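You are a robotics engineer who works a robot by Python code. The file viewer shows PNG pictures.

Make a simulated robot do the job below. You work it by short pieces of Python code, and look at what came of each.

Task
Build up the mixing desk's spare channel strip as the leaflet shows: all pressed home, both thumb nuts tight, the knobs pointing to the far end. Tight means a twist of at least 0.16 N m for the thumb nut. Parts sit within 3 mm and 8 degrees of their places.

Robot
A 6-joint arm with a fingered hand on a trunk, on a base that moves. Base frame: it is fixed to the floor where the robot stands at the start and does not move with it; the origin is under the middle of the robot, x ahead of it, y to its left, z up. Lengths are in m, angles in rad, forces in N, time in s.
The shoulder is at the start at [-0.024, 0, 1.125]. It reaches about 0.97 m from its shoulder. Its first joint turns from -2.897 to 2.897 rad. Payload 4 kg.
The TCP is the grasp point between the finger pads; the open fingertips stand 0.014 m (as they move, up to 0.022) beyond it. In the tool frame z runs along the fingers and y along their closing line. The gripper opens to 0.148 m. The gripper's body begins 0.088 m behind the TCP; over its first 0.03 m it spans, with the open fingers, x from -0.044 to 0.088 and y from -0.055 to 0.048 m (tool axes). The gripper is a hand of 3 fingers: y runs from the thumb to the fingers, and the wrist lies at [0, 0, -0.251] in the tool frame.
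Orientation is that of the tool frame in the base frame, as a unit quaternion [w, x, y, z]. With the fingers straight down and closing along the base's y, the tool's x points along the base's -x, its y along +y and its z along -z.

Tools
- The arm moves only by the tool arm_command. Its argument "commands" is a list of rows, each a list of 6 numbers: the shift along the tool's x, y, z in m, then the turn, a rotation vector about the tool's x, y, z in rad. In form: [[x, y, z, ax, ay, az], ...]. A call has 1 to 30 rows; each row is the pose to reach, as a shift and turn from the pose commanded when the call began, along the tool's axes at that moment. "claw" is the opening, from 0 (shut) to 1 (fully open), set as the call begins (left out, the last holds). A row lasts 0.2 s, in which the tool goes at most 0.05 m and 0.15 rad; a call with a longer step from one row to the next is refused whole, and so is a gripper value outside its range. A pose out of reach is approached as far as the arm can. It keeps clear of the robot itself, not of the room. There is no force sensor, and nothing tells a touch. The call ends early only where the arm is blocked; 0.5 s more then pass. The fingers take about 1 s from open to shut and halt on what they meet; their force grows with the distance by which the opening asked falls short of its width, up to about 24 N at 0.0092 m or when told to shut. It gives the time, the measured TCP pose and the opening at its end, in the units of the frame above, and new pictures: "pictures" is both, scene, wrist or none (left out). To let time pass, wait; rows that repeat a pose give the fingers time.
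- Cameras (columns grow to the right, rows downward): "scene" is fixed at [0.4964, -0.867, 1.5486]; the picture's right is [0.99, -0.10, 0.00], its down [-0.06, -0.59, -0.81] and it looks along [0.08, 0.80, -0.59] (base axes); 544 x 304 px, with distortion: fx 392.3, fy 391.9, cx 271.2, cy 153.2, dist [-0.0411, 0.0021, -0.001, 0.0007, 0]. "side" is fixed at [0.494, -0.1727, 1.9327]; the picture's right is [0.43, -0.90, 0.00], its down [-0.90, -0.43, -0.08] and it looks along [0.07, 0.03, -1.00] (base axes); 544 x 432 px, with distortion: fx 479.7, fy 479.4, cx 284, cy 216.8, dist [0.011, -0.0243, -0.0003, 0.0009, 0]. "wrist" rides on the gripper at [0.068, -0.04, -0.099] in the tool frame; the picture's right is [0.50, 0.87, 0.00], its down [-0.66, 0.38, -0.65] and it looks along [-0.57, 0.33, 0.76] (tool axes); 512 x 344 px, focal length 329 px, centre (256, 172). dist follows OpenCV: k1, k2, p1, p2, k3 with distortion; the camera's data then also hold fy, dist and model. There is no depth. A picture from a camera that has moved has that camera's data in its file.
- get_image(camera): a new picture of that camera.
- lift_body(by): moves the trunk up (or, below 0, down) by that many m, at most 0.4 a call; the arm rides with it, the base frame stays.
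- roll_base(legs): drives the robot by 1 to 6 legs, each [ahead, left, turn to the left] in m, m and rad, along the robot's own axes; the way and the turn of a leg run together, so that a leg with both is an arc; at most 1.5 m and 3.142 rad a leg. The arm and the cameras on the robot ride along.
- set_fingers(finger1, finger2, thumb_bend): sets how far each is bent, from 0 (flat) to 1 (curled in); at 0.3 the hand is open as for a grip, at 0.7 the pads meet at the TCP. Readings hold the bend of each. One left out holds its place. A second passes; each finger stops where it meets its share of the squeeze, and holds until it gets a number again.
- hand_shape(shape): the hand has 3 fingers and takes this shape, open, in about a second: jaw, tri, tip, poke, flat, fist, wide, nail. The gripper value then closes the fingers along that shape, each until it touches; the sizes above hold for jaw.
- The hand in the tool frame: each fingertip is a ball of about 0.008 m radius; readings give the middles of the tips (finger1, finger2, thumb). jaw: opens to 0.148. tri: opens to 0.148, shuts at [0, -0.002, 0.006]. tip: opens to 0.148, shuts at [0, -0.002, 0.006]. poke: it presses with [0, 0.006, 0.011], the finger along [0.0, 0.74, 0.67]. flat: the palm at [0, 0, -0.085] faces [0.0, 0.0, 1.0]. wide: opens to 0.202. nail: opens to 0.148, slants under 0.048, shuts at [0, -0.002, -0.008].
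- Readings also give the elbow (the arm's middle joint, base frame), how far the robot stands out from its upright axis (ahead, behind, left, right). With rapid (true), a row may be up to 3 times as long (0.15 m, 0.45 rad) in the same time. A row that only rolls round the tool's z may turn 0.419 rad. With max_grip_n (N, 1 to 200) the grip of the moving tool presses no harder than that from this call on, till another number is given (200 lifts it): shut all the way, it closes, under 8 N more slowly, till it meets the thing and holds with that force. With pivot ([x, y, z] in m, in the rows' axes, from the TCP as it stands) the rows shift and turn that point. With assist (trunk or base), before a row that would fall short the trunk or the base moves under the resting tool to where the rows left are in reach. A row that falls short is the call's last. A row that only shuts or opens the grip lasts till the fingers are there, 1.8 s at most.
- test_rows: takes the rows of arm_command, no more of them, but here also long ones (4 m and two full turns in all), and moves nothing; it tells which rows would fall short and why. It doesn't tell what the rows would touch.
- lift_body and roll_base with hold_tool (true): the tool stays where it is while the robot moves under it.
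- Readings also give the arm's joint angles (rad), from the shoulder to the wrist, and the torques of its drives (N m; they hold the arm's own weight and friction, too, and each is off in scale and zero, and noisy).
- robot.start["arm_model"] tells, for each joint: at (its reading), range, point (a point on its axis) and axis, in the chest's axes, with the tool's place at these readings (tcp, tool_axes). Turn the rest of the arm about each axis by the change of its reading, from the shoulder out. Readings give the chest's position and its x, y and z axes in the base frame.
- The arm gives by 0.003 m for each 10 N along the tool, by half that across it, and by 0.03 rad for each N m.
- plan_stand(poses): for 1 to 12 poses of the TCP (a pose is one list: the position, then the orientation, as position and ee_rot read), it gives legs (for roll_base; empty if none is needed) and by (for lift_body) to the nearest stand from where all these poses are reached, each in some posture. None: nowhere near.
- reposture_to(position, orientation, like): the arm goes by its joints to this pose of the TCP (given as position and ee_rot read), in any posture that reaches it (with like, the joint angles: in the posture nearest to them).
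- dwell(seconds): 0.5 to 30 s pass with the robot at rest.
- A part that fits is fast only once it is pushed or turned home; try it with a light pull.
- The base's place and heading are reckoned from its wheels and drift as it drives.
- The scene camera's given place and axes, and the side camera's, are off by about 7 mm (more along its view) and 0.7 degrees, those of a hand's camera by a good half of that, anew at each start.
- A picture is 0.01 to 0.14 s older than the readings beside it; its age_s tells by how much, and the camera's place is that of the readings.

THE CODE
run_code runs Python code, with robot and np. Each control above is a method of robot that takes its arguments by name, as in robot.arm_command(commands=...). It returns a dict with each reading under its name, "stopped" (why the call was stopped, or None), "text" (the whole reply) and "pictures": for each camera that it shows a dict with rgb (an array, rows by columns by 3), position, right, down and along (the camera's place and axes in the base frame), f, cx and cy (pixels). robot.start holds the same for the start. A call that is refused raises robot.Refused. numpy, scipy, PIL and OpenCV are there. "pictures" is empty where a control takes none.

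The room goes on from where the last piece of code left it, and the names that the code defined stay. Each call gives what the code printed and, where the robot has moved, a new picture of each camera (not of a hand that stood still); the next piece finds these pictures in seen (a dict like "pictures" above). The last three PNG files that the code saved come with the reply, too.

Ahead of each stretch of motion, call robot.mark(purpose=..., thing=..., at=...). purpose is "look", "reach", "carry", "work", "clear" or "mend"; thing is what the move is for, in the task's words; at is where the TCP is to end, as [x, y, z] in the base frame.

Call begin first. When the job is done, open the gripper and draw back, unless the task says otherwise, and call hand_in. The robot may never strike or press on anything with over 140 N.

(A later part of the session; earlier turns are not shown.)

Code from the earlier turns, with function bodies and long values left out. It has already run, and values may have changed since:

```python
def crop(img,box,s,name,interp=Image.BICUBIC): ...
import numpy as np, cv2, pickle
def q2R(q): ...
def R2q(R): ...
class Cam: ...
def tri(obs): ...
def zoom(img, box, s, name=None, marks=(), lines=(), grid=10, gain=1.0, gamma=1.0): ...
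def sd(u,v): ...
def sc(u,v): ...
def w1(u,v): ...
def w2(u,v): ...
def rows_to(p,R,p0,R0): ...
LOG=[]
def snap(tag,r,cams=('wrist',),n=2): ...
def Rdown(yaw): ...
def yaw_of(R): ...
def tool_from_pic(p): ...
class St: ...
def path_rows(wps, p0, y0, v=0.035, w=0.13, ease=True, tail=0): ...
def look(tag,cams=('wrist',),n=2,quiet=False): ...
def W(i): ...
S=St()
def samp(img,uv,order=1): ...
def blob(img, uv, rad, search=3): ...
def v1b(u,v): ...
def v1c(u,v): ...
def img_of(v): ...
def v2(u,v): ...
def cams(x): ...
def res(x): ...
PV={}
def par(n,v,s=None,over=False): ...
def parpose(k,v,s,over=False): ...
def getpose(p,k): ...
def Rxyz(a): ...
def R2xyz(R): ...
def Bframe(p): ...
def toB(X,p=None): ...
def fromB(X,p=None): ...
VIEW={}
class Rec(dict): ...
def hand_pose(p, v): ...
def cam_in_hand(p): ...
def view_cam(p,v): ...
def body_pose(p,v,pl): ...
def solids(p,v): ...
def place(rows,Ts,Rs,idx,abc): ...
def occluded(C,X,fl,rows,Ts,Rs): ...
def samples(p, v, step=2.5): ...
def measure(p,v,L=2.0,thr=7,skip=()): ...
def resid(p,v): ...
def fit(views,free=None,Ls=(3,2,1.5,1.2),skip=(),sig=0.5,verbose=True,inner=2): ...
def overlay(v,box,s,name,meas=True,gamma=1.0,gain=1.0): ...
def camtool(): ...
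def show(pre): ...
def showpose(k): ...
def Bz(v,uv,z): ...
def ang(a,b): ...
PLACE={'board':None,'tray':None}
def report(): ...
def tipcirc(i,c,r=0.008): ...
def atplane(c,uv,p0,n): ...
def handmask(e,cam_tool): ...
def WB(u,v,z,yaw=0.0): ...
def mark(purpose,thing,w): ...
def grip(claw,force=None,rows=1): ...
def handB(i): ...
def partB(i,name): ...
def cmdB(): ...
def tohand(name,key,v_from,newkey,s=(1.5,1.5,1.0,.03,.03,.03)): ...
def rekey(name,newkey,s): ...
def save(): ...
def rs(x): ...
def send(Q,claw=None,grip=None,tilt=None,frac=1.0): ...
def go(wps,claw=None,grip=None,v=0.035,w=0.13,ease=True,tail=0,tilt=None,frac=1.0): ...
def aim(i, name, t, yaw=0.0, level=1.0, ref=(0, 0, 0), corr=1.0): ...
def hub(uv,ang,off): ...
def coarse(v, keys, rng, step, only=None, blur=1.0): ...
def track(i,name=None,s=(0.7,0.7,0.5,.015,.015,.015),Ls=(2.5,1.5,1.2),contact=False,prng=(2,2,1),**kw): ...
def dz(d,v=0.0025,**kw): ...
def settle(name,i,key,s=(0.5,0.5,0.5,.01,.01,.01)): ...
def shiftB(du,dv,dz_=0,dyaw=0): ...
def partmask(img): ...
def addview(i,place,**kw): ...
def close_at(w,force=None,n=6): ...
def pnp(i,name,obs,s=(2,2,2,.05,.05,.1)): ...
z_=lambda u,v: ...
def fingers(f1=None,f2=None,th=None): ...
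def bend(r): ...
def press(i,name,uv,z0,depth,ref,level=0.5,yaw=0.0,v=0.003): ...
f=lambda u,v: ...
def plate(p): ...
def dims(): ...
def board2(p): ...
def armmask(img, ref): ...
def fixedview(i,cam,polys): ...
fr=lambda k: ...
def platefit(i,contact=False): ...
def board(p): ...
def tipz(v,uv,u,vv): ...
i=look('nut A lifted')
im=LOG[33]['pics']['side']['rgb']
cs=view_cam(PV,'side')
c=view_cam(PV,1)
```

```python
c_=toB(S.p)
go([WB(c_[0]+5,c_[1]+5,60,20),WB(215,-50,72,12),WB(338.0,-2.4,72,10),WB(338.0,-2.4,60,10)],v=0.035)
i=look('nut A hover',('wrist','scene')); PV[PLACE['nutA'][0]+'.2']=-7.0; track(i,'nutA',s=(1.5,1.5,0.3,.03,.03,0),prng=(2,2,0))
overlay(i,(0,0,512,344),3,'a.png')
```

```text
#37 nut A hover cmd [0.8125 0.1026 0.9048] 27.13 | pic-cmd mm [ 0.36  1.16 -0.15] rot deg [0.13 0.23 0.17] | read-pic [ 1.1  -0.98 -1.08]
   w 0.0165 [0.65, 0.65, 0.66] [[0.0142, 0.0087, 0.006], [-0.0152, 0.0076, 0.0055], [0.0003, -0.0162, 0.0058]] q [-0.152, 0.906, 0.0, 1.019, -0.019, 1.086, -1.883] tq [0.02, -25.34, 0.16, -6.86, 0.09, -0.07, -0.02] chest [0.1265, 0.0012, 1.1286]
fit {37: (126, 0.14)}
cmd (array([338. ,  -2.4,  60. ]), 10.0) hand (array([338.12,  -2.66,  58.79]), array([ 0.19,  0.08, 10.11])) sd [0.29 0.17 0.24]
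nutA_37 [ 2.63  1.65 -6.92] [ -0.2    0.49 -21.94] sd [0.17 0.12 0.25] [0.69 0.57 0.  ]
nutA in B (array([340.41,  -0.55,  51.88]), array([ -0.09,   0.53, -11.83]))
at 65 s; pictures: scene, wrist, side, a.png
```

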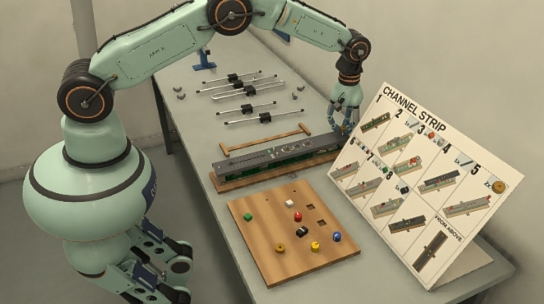

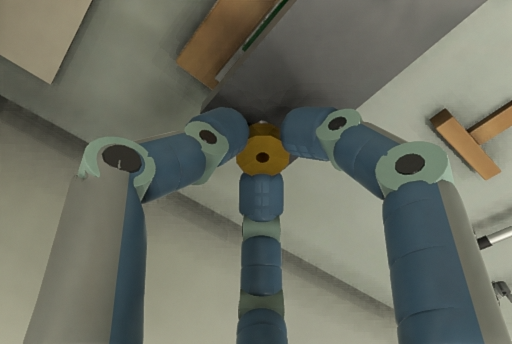

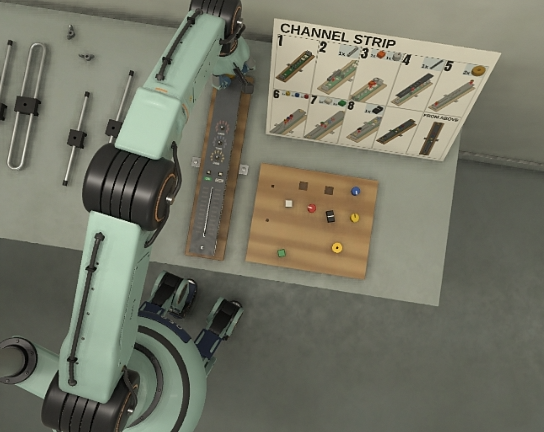

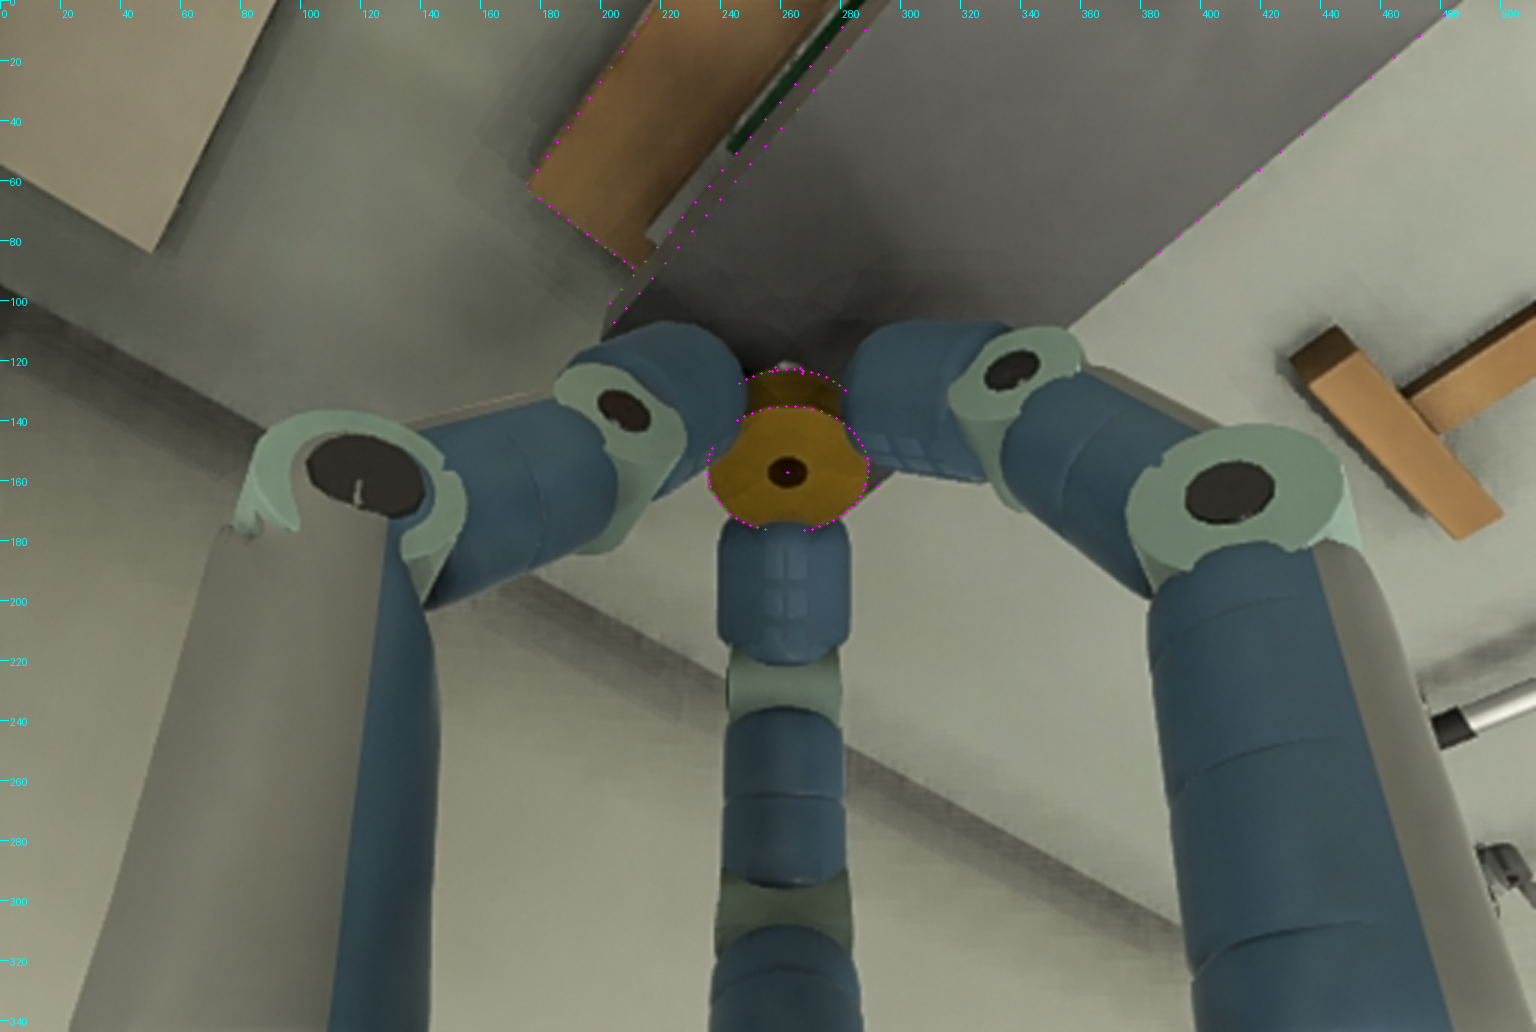

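```python
pl={k:PLACE[k] for k in ('board','tray','plate')}
for cam,polys in (('side',[[(150,235),(215,205),(300,175),(340,250),(250,330),(150,330)]]),('scene',[[(250,0),(305,0),(305,220),(250,220)]])):
    nm=fixedview(33,cam,polys); VIEW[nm]['place']=dict(pl)
fit(['side33','scene33',33,34,37],free=lambda k:k.startswith(('plateIn','V37.','nutA_37')),Ls=(1.5,1.2)); showpose('plateIn'); print(handB(37),partB(37,'nutA'))
c=view_cam(PV,37); an=np.linspace(0,2*np.pi,40)
circ=lambda u,v,z,r: c.proj(np.c_[u+r*np.cos(an),v+r*np.sin(an),np.full(40,z)])
zoom(W(37),(240,105,285,140),24,'a.png',gamma=0.6,lines=[circ(PV['uF'],0,25.8,2.43),(circ(PV['uF'],0,33,2.43),(0,255,0))],grid=5)
```

```text
fit {'side33': (368, 0.28), 'scene33': (264, 0.14), 33: (417, 0.18), 34: (401, 0.18), 37: (127, 0.15)}
plateIn [145.43   0.81  25.92] [-0.11 -0.05 -0.07] sd [0.18 0.15 0.21] [0.11 0.07 0.06]
(array([338.03,  -2.66,  58.99]), array([ 0.2 ,  0.09, 10.13])) (array([340.32,  -0.56,  52.08]), array([ -0.08,   0.54, -11.81]))
at 65 s; pictures: a.png
```

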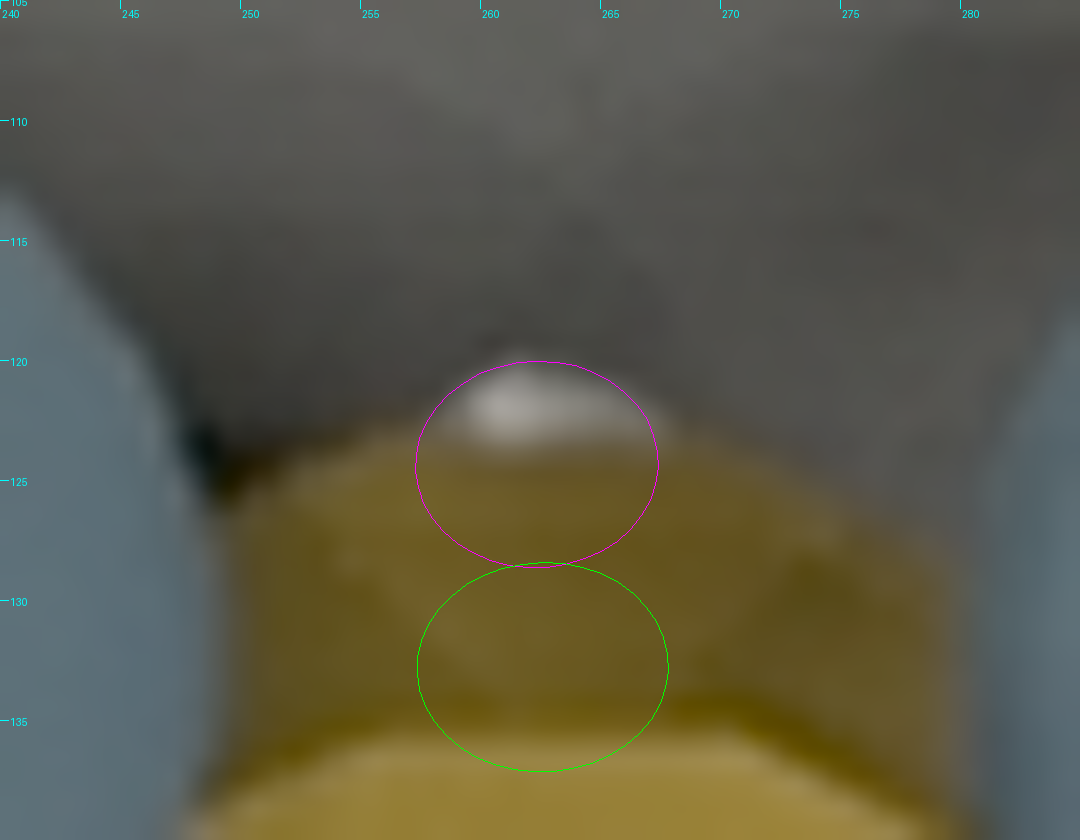

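```python
g,T=aim(37,'nutA',(PV['uF'],0,52.08-8.0),level=0,yaw=partB(37,'nutA')[1][2])
g0=list(g); g0[2]=S.p[2]-0.002
send(np.vstack([[g0],path_rows([g],g0[:3],g0[3],v=0.002,ease=False)]))
i=look('nut A on tip'); track(i,'nutA',s=(1,1,1.5,.03,.03,0),prng=(2,2,2))
overlay(i,(150,30,400,230),4,'a.png')
```

```text
#38 nut A on tip cmd [0.8125 0.1032 0.8968] 27.13 | pic-cmd mm [ 0.59 -0.14  0.81] rot deg [0.12 0.   0.15] | read-pic [ 1.09  1.25 -1.04]
   w 0.0166 [0.66, 0.65, 0.66] [[0.0142, 0.0087, 0.006], [-0.0152, 0.0076, 0.0055], [0.0003, -0.0162, 0.0058]] q [-0.152, 0.915, 0.0, 1.025, -0.017, 1.072, -1.883] tq [-0.62, -24.96, 0.32, -6.85, -0.01, -0.07, 0.03] chest [0.1265, 0.0012, 1.1286]
fit {38: (126, 0.12)}
cmd (array([338.16,  -1.84,  52.  ]), 10.0) hand (array([338.14,  -1.97,  52.3 ]), array([ 0.24, -0.05, 10.17])) sd [0.29 0.16 0.22]
nutA_38 [ 2.93  1.61 -6.86] [ -0.27   1.02 -21.94] sd [0.28 0.19 0.42] [0.72 0.61 0.  ]
nutA in B (array([340.74,   0.17,  45.45]), array([ -0.2 ,   0.9 , -11.77]))
at 66 s; pictures: scene, wrist, side, a.png
```

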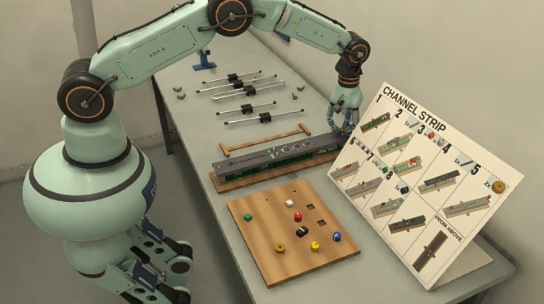

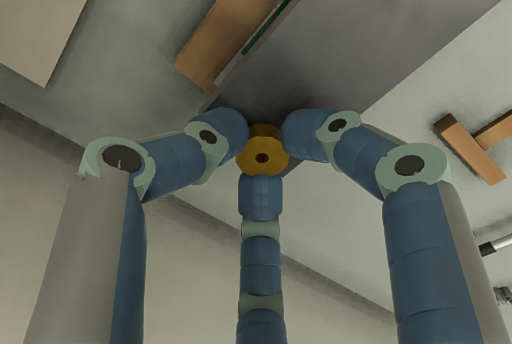

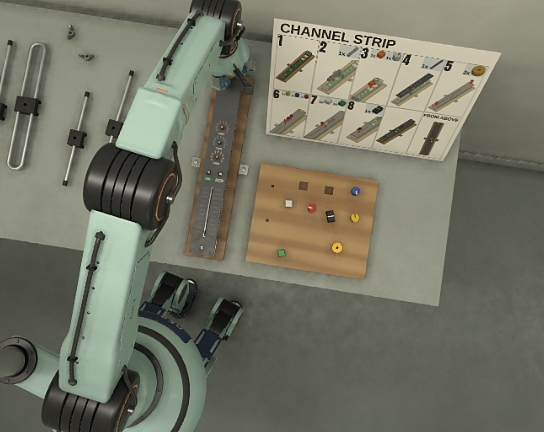

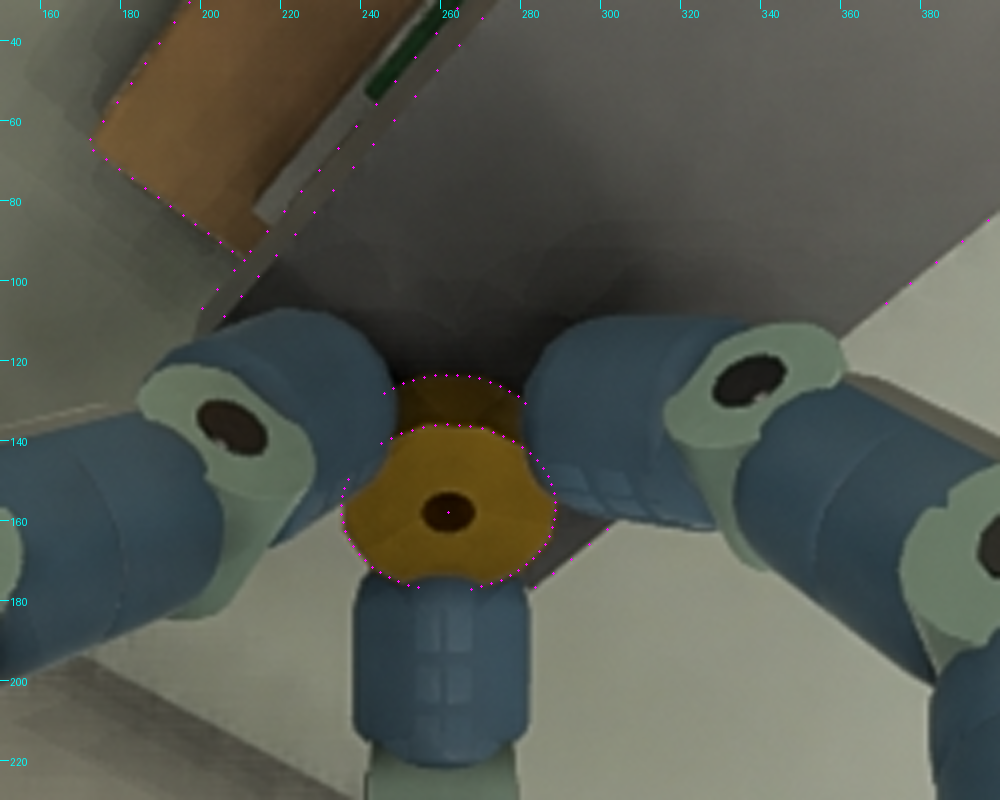

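```python
def orbit(off,deg,dz0,dz1,w=0.14):
    # turn about a vertical axis that lies at off (hand frame, mm) from the TCP
    n=int(np.ceil(abs(np.radians(deg))/w)); y0=S.yaw; o=np.array([off[0],off[1],0])/1e3
    c=S.p+Rxyz([0,0,y0])@o; Q=[]
    for k in range(1,n+1):
        y=y0+np.radians(deg)*k/n; p=c-Rxyz([0,0,y])@o; p[2]+=(dz0*min(1,k/3)+dz1*k/n)/1e3; Q.append(list(p)+[y])
    return np.array(Q)
Q=orbit((2.8,1.6),-262,-1.3,-0.9,w=0.149)
mark('work','thumb nut',Q[-1]); print(len(Q))
Q=orbit((2.8,1.6),-255,-1.3,-0.9,w=0.149); print(len(Q))
send(Q)
i=look('nut A stroke 1',('wrist','scene')); track(i,'nutA',s=(1,1,1.5,.03,.03,0),prng=(2,2,2))
print([l for l in S.r['text'].split('\n') if 'allow' in l])
overlay(i,(0,0,512,344),3,'a.png')
```

```text
31
30
#39 nut A stroke 1 cmd [0.8173 0.1049 0.8946] -227.87 | pic-cmd mm [-0.96  1.37  0.42] rot deg [-0.01  0.12 -0.2 ] | read-pic [ 0.61 -0.86 -0.86]
   w 0.0166 [0.65, 0.64, 0.66] [[0.0142, 0.0087, 0.006], [-0.0153, 0.0091, 0.0066], [-0.0004, -0.0145, 0.0062]] q [-0.154, 0.939, 0.0, 0.983, -0.023, 1.093, 2.578] tq [-0.36, -25.38, 0.25, -8.08, 0.16, -0.88, 0.07] chest [0.1262, 0.0012, 1.1286]
fit {39: (219, 0.16)}
cmd (array([343.27,  -1.64,  49.8 ]), -245.0) hand (array([345.61,  -1.53,  49.69]), array([ -0.11,   0.07, 115.06])) sd [0.1  0.09 0.2 ]
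nutA_39 [ 2.38  2.97 -5.68] [ -0.33  -1.88 -21.94] sd [0.26 0.17 0.4 ] [0.75 0.67 0.  ]
nutA in B (array([341.9 ,  -0.65,  44.01]), array([ 1.73,  0.57, 93.11]))
["joints allow a turn about the tool's z of: [0.349, -5.585]"]
at 72 s; pictures: scene, wrist, side, a.png
```

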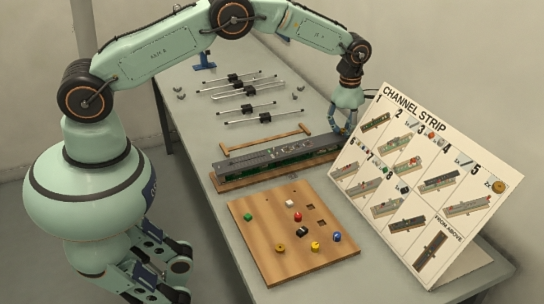

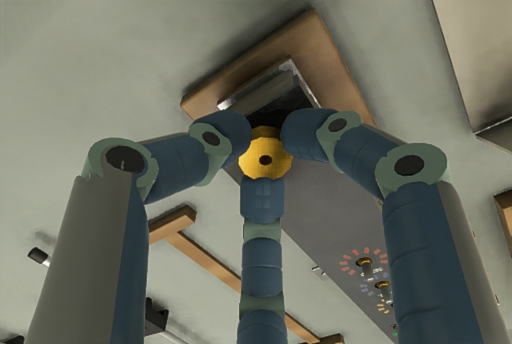

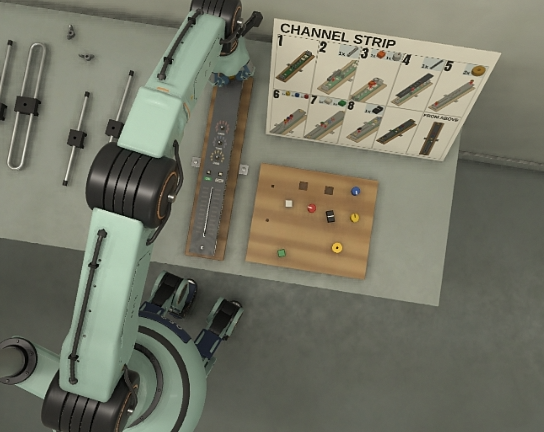

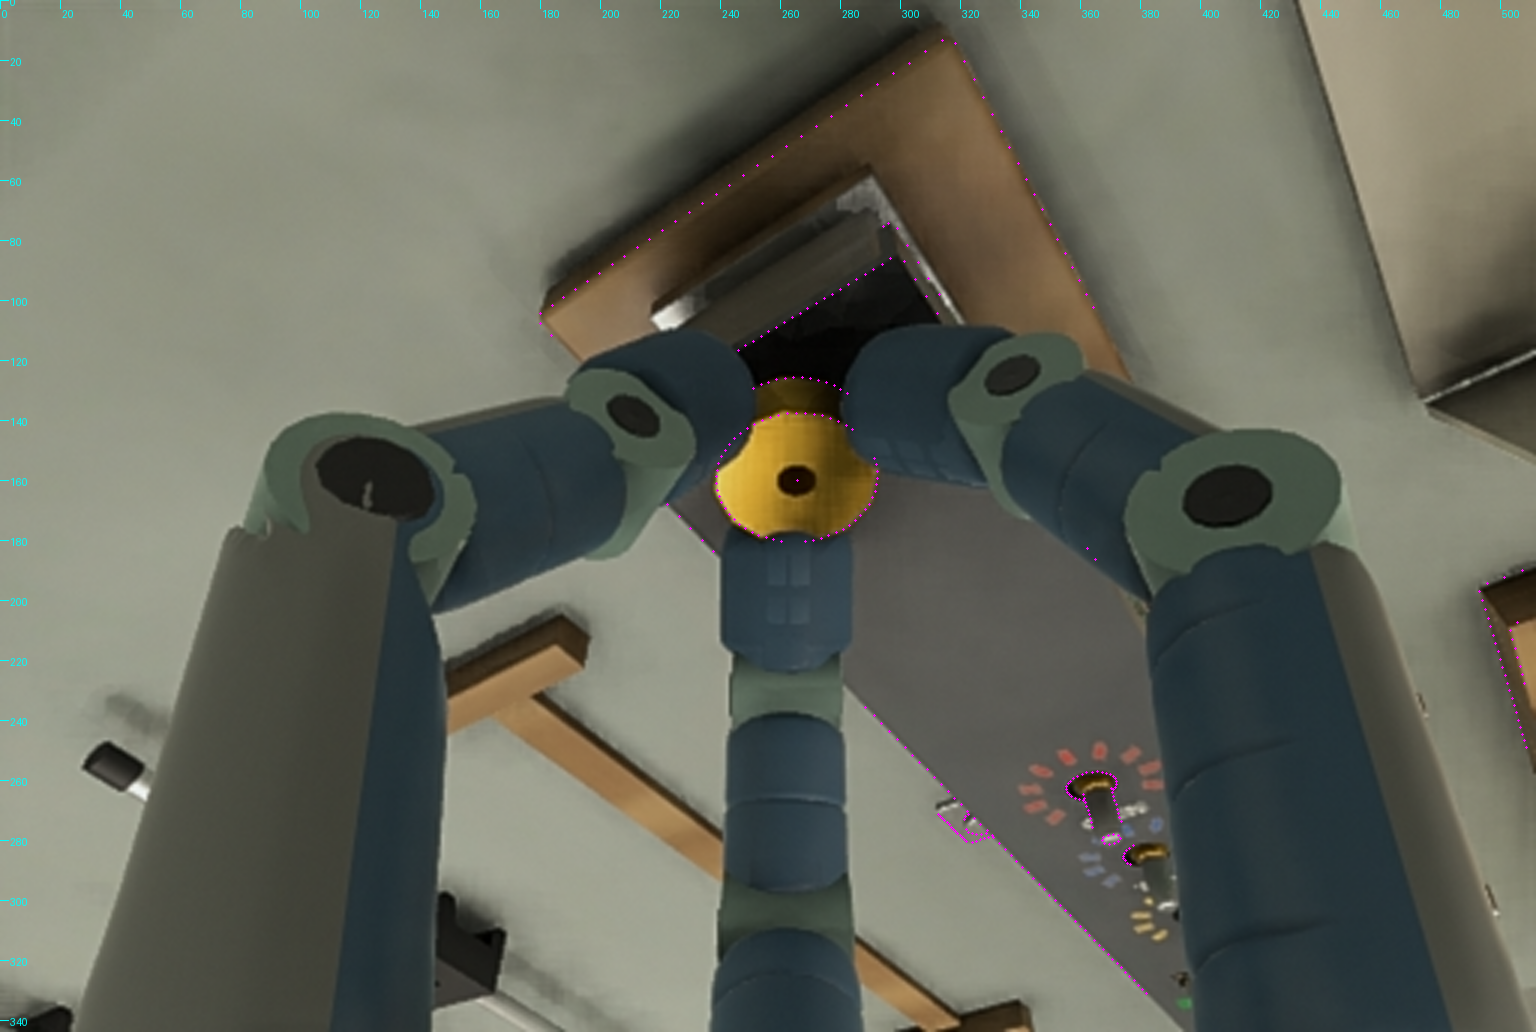

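```python
def onaxis(i,name,uv,z,sxy=0.15,tilt=0.01,yaw=None):
    k='%s_ax%d'%(name,i); parpose(k,[uv[0],uv[1],z,0,0,yaw or 0],[sxy,sxy,3,tilt,tilt,0 if yaw is None else 0.2],True)
    PLACE[name]=(k,'B'); VIEW[i]['place'][name]=PLACE[name]; VIEW[i]['near']=(name,); return k
k38=onaxis(38,'nutA',(PV['uF'],0),45.4,0.3); k39=onaxis(39,'nutA',(PV['uF'],0),42.3,0.3)
coarse(39,[k39+'.2'],(3,),(.2,),only='nutA')
ALL=[1,2,3,4,6,7,8,11,12,13,14,15,21,22,24,25,26,29,30,31,34,35,36,37,38,39,'side','scene']
fit(ALL,Ls=(2,1.5,1.2)); dims(); showpose('he'); showpose('plateIn'); showpose(k38); showpose(k39)
for v in (37,38,39): print(handB(v),toB(LOG[v]['cmd'][0]).round(2)); showpose('V%d'%v)
for v in (35,36,37): showpose('nutA_%d'%v)
overlay(39,(160,0,420,330),4,'a.png'); save()
```

```text
fit {1: (1227, 0.16), 2: (1019, 0.16), 3: (852, 0.16), 4: (681, 0.16), 6: (760, 0.12), 7: (723, 0.12), 8: (696, 0.12), 11: (596, 0.15), 12: (610, 0.14), 13: (563, 0.09), 14: (594, 0.09), 15: (582, 0.1), 21: (774, 0.15), 22: (768, 0.17), 24: (744, 0.15), 25: (460, 0.1), 26: (457, 0.08), 29: (482, 0.07), 30: (563, 0.1), 31: (611, 0.12), 34: (402, 0.14), 35: (401, 0.14), 36: (432, 0.13), 37: (123, 0.13), 38: (125, 0.11), 39: (216, 0.16), 'side': (978, 0.22), 'scene': (839, 0.17)}
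tz=-28.23 bz=-17.06 b0=-73.09 b1=361.92 bw=44.62 pz=-6.02 uN=-50.82 uF=340.37 kx=7.68 ky=20.71 kz=23.27 str_=2.43 stz=34.50 fs=79.86 sh=9.03 u1=260.66 u2=300.45 h1=15.00 h2=15.01 s1a=253.57 s1b=267.54 s1v=6.02 s2a=308.53 s2b=295.29 s2v=6.88 swu=116.85 swv=12.95 swh=6.71 swz=21.19 smh=2.51 smz=32.50 po0=152.85 pod=33.95 por=7.88 poz=18.63 shr=2.99 shz=36.50 t0=-64.99 t1=164.89 t2=-369.42 t3=-94.98 trz=-14.61 fpx=209.48 fpy=26.91 fph=10.38 fdx=62.58 fdy=8.84 fdh=21.89 fsx=54.12 fsy=1.14 lvu=-46.00 lvx=4.50 lvy=0.90 lvh=15.00 canr=13.95 canh=21.32 cand=8.04 orx=12.61 ory=11.82 orh=21.26 ord_=8.25 knr=9.33 knh=16.85 nr=11.22 nh=8.94 btx=7.84 bth=12.97 cpx=12.79 cpy=7.72 cph=12.57 fphr=5.38 fpsu=-114.64 fpsx=55.77 fpsy=2.10 ptu=4.19 ptx=4.33 pty=1.16 B.x=488.53 B.y=5.06 B.z=844.83 B.t=0.30 f=-0.00 k1=-0.00 canc=1.50 knc=0.98 squ=-27.85 sqh=4.43 lbu=-42.19 lbx=3.32 lby=8.55 fpr=2.76 shc=1.20 pcf=0.80 btc=0.55 eu=144.75 ex=11.48 ev=66.35 ez=-25.44 ehv=56.97 ehr=4.59 ehz=-22.74 shtr=1.80 shtz=38.90 smth=1.94 smtz=34.56 sttr=1.43 sttz=34.17 bsh=2.35 Bt deg 17.111729123839854 f -0.0001673649465513 -0.0010555852898824483
he [-3.18 -1.27 -4.2 ] [ 0.07  0.26 -0.53] sd [0.26 0.26 0.3 ] [0.05 0.06 0.06]
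plateIn [144.91   0.67  25.9 ] [-0.15  0.01  0.08] sd [0.19 0.15 0.18] [0.11 0.08 0.05]
nutA_ax38 [340.49   0.31  45.46] [-0.11  0.4   0.  ] sd [0.25 0.2  0.39] [0.46 0.44 0.  ]
nutA_ax39 [340.87  -0.08  43.18] [0.73 0.54 0.  ] sd [0.23 0.16 0.4 ] [0.49 0.45 0.  ]
(array([338.17,  -2.09,  58.93]), array([ 0.09,  0.06, 10.18])) [338.36  -2.1   60.  ]
V37 [-0.64 -0.39 -0.73] [-0.04 -0.02  0.08] sd [0.33 0.27 0.31] [0.17 0.17 0.13]
(array([338.37,  -1.48,  52.1 ]), array([ 0.38, -0.11, 10.23])) [338.52  -1.54  52.01]
V38 [-0.73 -0.23 -0.05] [ 0.28 -0.01  0.13] sd [0.28 0.26 0.29] [0.17 0.15 0.12]
(array([344.83,  -1.04,  49.76]), array([ -0.12,  -0.  , 115.12])) [343.63  -1.34  49.81]
V39 [ 1.38  0.17 -0.04] [-0.11 -0.13  0.22] sd [0.4  0.38 0.3 ] [0.09 0.1  0.06]
nutA_35 [ 1.28  0.97 -7.17] [ -0.23   0.44 -21.94] sd [0.38 0.29 0.5 ] [0.69 0.64 0.  ]
nutA_36 [ 2.11  1.64 -7.  ] [ -0.31  -0.2  -21.94] sd [0.37 0.3  0.52] [0.78 0.64 0.  ]
nutA_37 [ 2.24  1.48 -6.95] [ -0.18   0.44 -21.94] sd [0.31 0.26 0.27] [0.7  0.59 0.  ]
at 72 s; pictures: a.png
```

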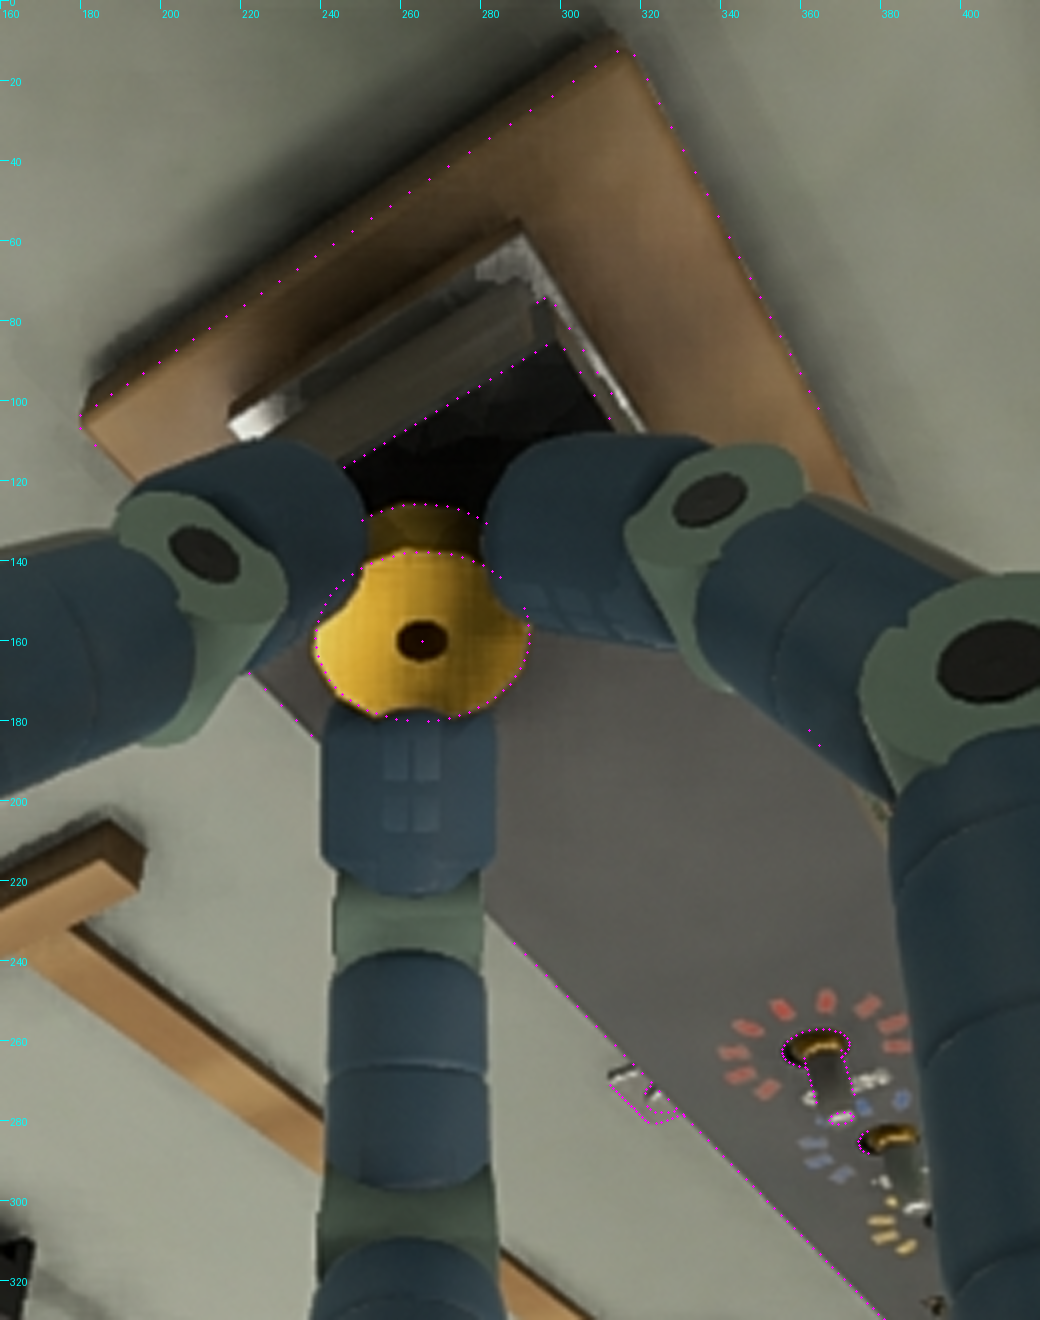

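```python
def roll(deg,w=0.40):
    n=int(np.ceil(abs(np.radians(deg))/w+0.8)); wt=np.ones(n); wt[0]=wt[-1]=0.6; ss=np.cumsum(wt)/wt.sum()
    return np.array([list(S.p)+[S.yaw+np.radians(deg)*t] for t in ss])
def rollback(deg,to,claw=0.25):
    # open, shift to 'to' (base xyz), roll back
    first=np.array([list(S.p)+[S.yaw],list(to)+[S.yaw]]); p=S.p.copy(); S.p=np.array(to); R_=roll(deg); S.p=p
    return send(np.vstack([first,R_]),claw=claw)
mark('work','thumb nut',WB(PV['uF'],0,47.5))
rollback(255,fromB([PV['uF']-0.2,-0.1,47.5]))
i=look('nut A regrip 2'); addview(i,PLACE); k=onaxis(i,'nutA',(PV['uF'],0),43,0.2)
coarse(i,['V%d.%d'%(i,j) for j in range(3)],(2,2,2),(.3,.3,.4),only=('board','plate')); print(coarse(i,[k+'.2'],(5,),(.2,),only='nutA'))
fit([i],free=lambda n:n.startswith(('V%d.'%i,k)),Ls=(2,1.5,1.2)); print(cmdB(),handB(i)); showpose(k)
overlay(i,(150,30,400,230),4,'a.png')
```

```text
#40 nut A regrip 2 cmd [0.8137 0.1051 0.8923] 27.13 | pic-cmd mm [0.42 0.79 0.17] rot deg [ 0.26  0.14 -0.04] | read-pic [ 1.11 -0.44  0.41]
   w 0.0378 [0.6, 0.6, 0.6] [[0.0225, 0.0127, 0.0067], [-0.0227, 0.0119, 0.0055], [0.0005, -0.0266, 0.0062]] q [-0.154, 0.929, 0.0, 1.012, -0.017, 1.072, -1.878] tq [-0.02, -24.55, 0.2, -6.9, 0.06, 0.08, 0.03] chest [0.1264, 0.0012, 1.1286]
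[-1.4]
fit {40: (164, 0.18)}
(array([340.17,  -0.1 ,  47.5 ]), 10.02) (array([339.64,   0.02,  46.58]), array([ 0.52,  0.14, 10.11]))
nutA_ax40 [340.24   0.24  40.94] [0.04 0.27 0.  ] sd [0.15 0.13 0.25] [0.41 0.41 0.  ]
at 76 s; pictures: scene, wrist, side, a.png
```

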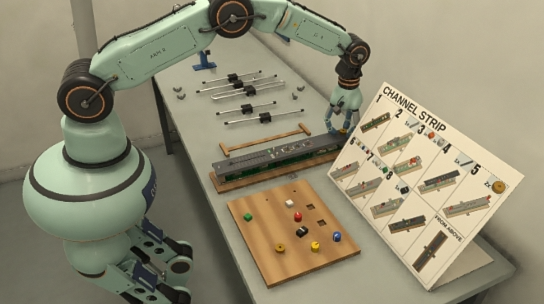

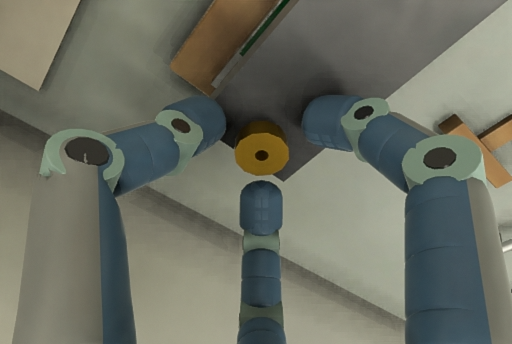

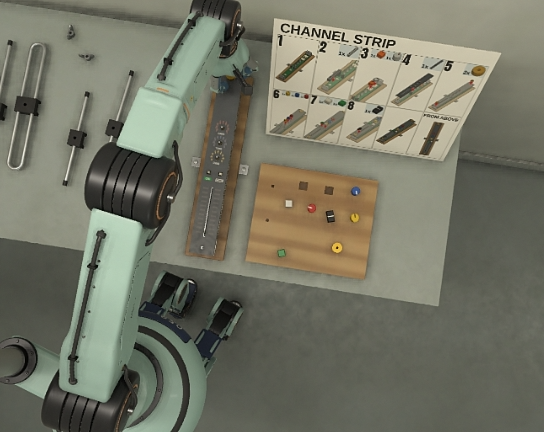

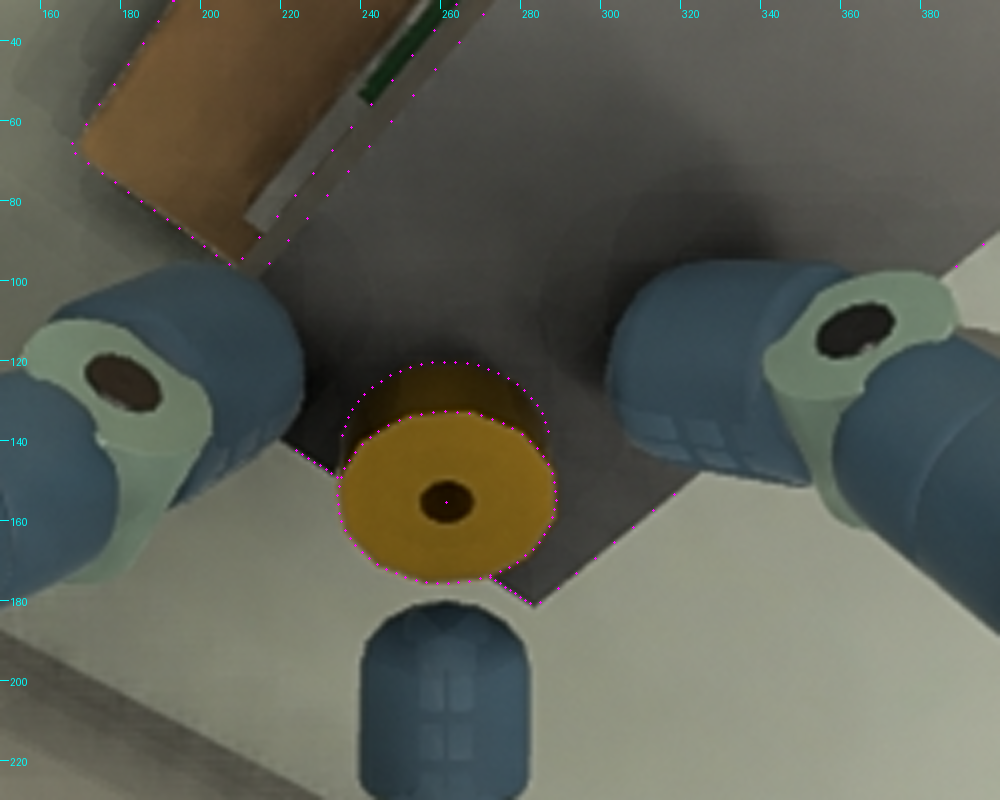

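```python
def nutfit(i,name,uv,z):
    addview(i,PLACE); k=onaxis(i,name,uv,z,0.2)
    coarse(i,['V%d.%d'%(i,j) for j in range(3)],(2,2,2),(.3,.3,.4),only=('board','plate')); coarse(i,[k+'.2'],(3,),(.2,),only=name)
    fit([i],free=lambda n:n.startswith(('V%d.'%i,k)),Ls=(2,1.5,1.2)); print(cmdB(),handB(i)); showpose(k)
grip(0.0,15,rows=2)
p1=S.p+[0,0,-0.001]; first=np.array([list(p1)+[S.yaw]]); p_=S.p.copy(); S.p=p1; R_=roll(-260,0.3); S.p=p_
send(np.vstack([first,R_]))
i=look('nut A stroke 2'); nutfit(i,'nutA',(PV['uF'],0),40.3)
overlay(i,(150,30,400,230),4,'a.png')
```

```text
#41 nut A stroke 2 cmd [0.8137 0.1051 0.8913] -232.87 | pic-cmd mm [-1.28 -0.66 -0.01] rot deg [ 0.06  0.3  -0.  ] | read-pic [ 0.5  -0.69  0.38]
   w 0.0195 [0.66, 0.66, 0.64] [[0.0133, 0.0076, 0.0059], [-0.0129, 0.0084, 0.0044], [0.0, -0.017, 0.0052]] q [-0.152, 0.929, 0.0, 1.014, -0.019, 1.072, 2.66] tq [-1.86, -26.86, 0.3, -8.46, 0.54, -0.8, 0.05] chest [0.1262, 0.0011, 1.1286]
fit {41: (170, 0.18)}
(array([340.17,  -0.1 ,  46.5 ]), -249.98) (array([340.63,  -1.54,  46.34]), array([ -0.19,   0.13, 110.56]))
nutA_ax41 [340.31  -0.06  40.64] [ 0.12 -0.08  0.  ] sd [0.15 0.16 0.32] [0.45 0.5  0.  ]
at 82 s; pictures: scene, wrist, side, a.png
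```

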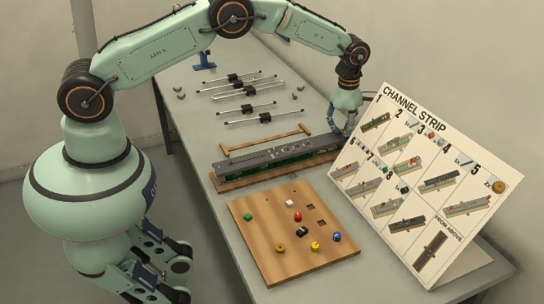

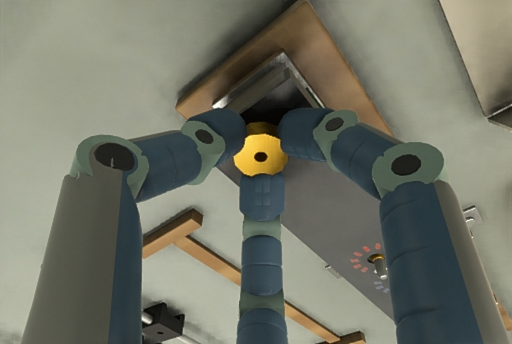

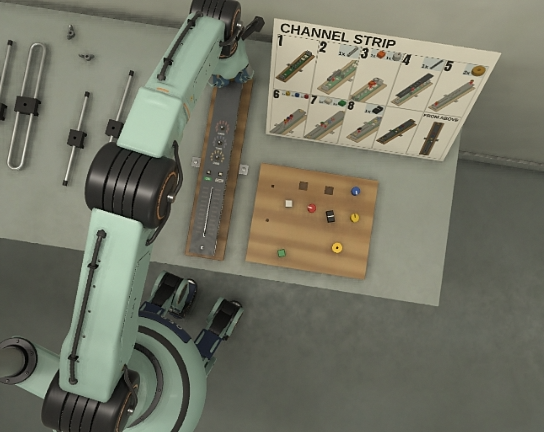

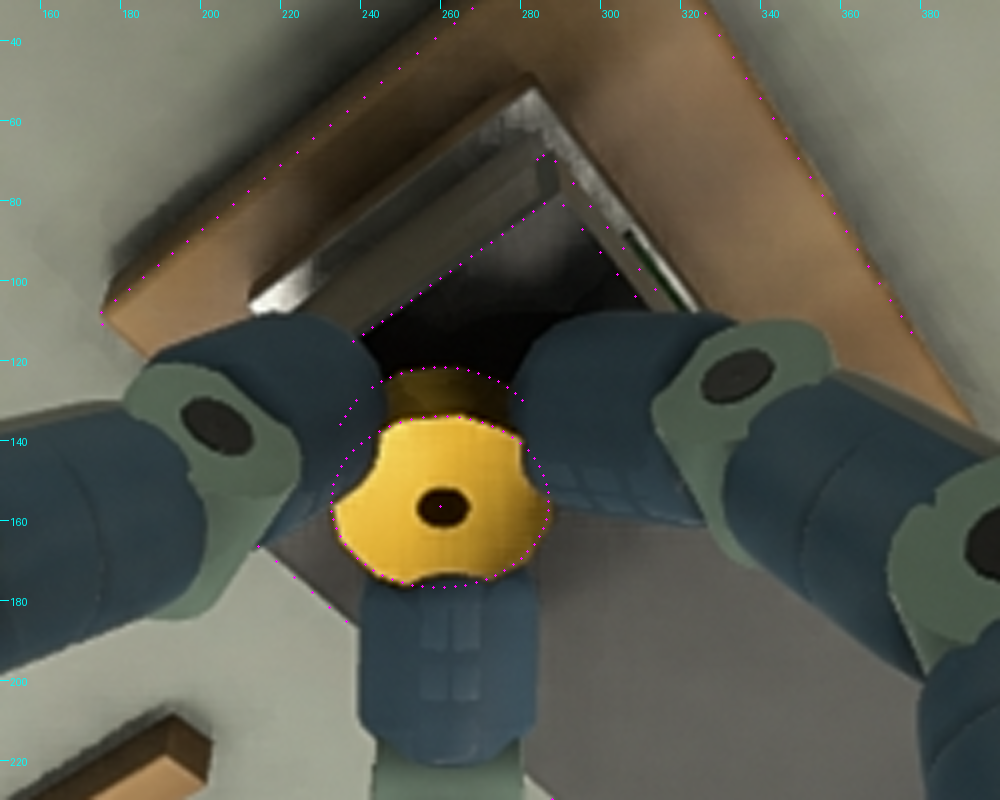

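```python
rollback(260,fromB([PV['uF']+0.1,0.2,46.5]),claw=0.23)
i=look('nut A regrip 3'); nutfit(i,'nutA',(PV['uF'],0),40.2)
overlay(i,(150,30,400,230),4,'a.png')
def stroke(deg,force,dz_=0,w=0.3):
    grip(0.0,force,rows=2)
    p_=S.p.copy(); p1=p_+[0,0,dz_/1e3]; S.p=p1; R_=roll(deg,w); S.p=p_
    return send(np.vstack([[list(p1)+[S.yaw]],R_]) if dz_ else R_)
stroke(-260,15,-0.5)
i=look('nut A stroke 3'); nutfit(i,'nutA',(PV['uF'],0),39.8)
overlay(i,(150,30,400,230),4,'b.png')
```

```text
#42 nut A regrip 3 cmd [0.8139 0.1054 0.8913] 27.13 | pic-cmd mm [ 0.61 -0.2   0.04] rot deg [ 0.04 -0.03  0.31] | read-pic [ 0.62 -0.23  0.13]
   w 0.0353 [0.61, 0.61, 0.61] [[0.0219, 0.0127, 0.0056], [-0.0227, 0.013, 0.0065], [0.0002, -0.0252, 0.0054]] q [-0.155, 0.929, 0.0, 1.014, -0.019, 1.065, -1.881] tq [-0.62, -25.05, 0.2, -6.28, -0.06, -0.07, 0.07] chest [0.1266, 0.0012, 1.1286]
fit {42: (156, 0.18)}
(array([340.47,   0.2 ,  46.5 ]), 10.02) (array([340.89,   0.21,  45.69]), array([ 0.36, -0.05, 10.2 ]))
nutA_ax42 [340.18   0.25  40.35] [0.1 0.3 0. ] sd [0.15 0.13 0.25] [0.41 0.4  0.  ]
#43 nut A stroke 3 cmd [0.8139 0.1054 0.8908] -232.87 | pic-cmd mm [-0.07  0.73 -0.54] rot deg [-0.18  0.07  0.01] | read-pic [ 0.1   0.24 -0.09]
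   w 0.016 [0.65, 0.66, 0.66] [[0.0142, 0.0089, 0.0061], [-0.0128, 0.0087, 0.0051], [0.0001, -0.0149, 0.0057]] q [-0.157, 0.93, 0.0, 1.014, -0.024, 1.068, 2.667] tq [0.26, -25.31, 0.19, -7.78, -0.19, -0.47, 0.03] chest [0.1263, 0.0012, 1.1286]
fit {43: (195, 0.18)}
(array([340.47,   0.2 ,  46.  ]), -249.98) (array([341.7 ,   1.39,  45.56]), array([ -0.03,  -0.02, 110.09]))
nutA_ax43 [340.34  -0.03  40.49] [ 0.1  -0.03  0.  ] sd [0.14 0.12 0.27] [0.44 0.42 0.  ]
at 91 s; pictures: scene, wrist, side, a.png, b.png
```

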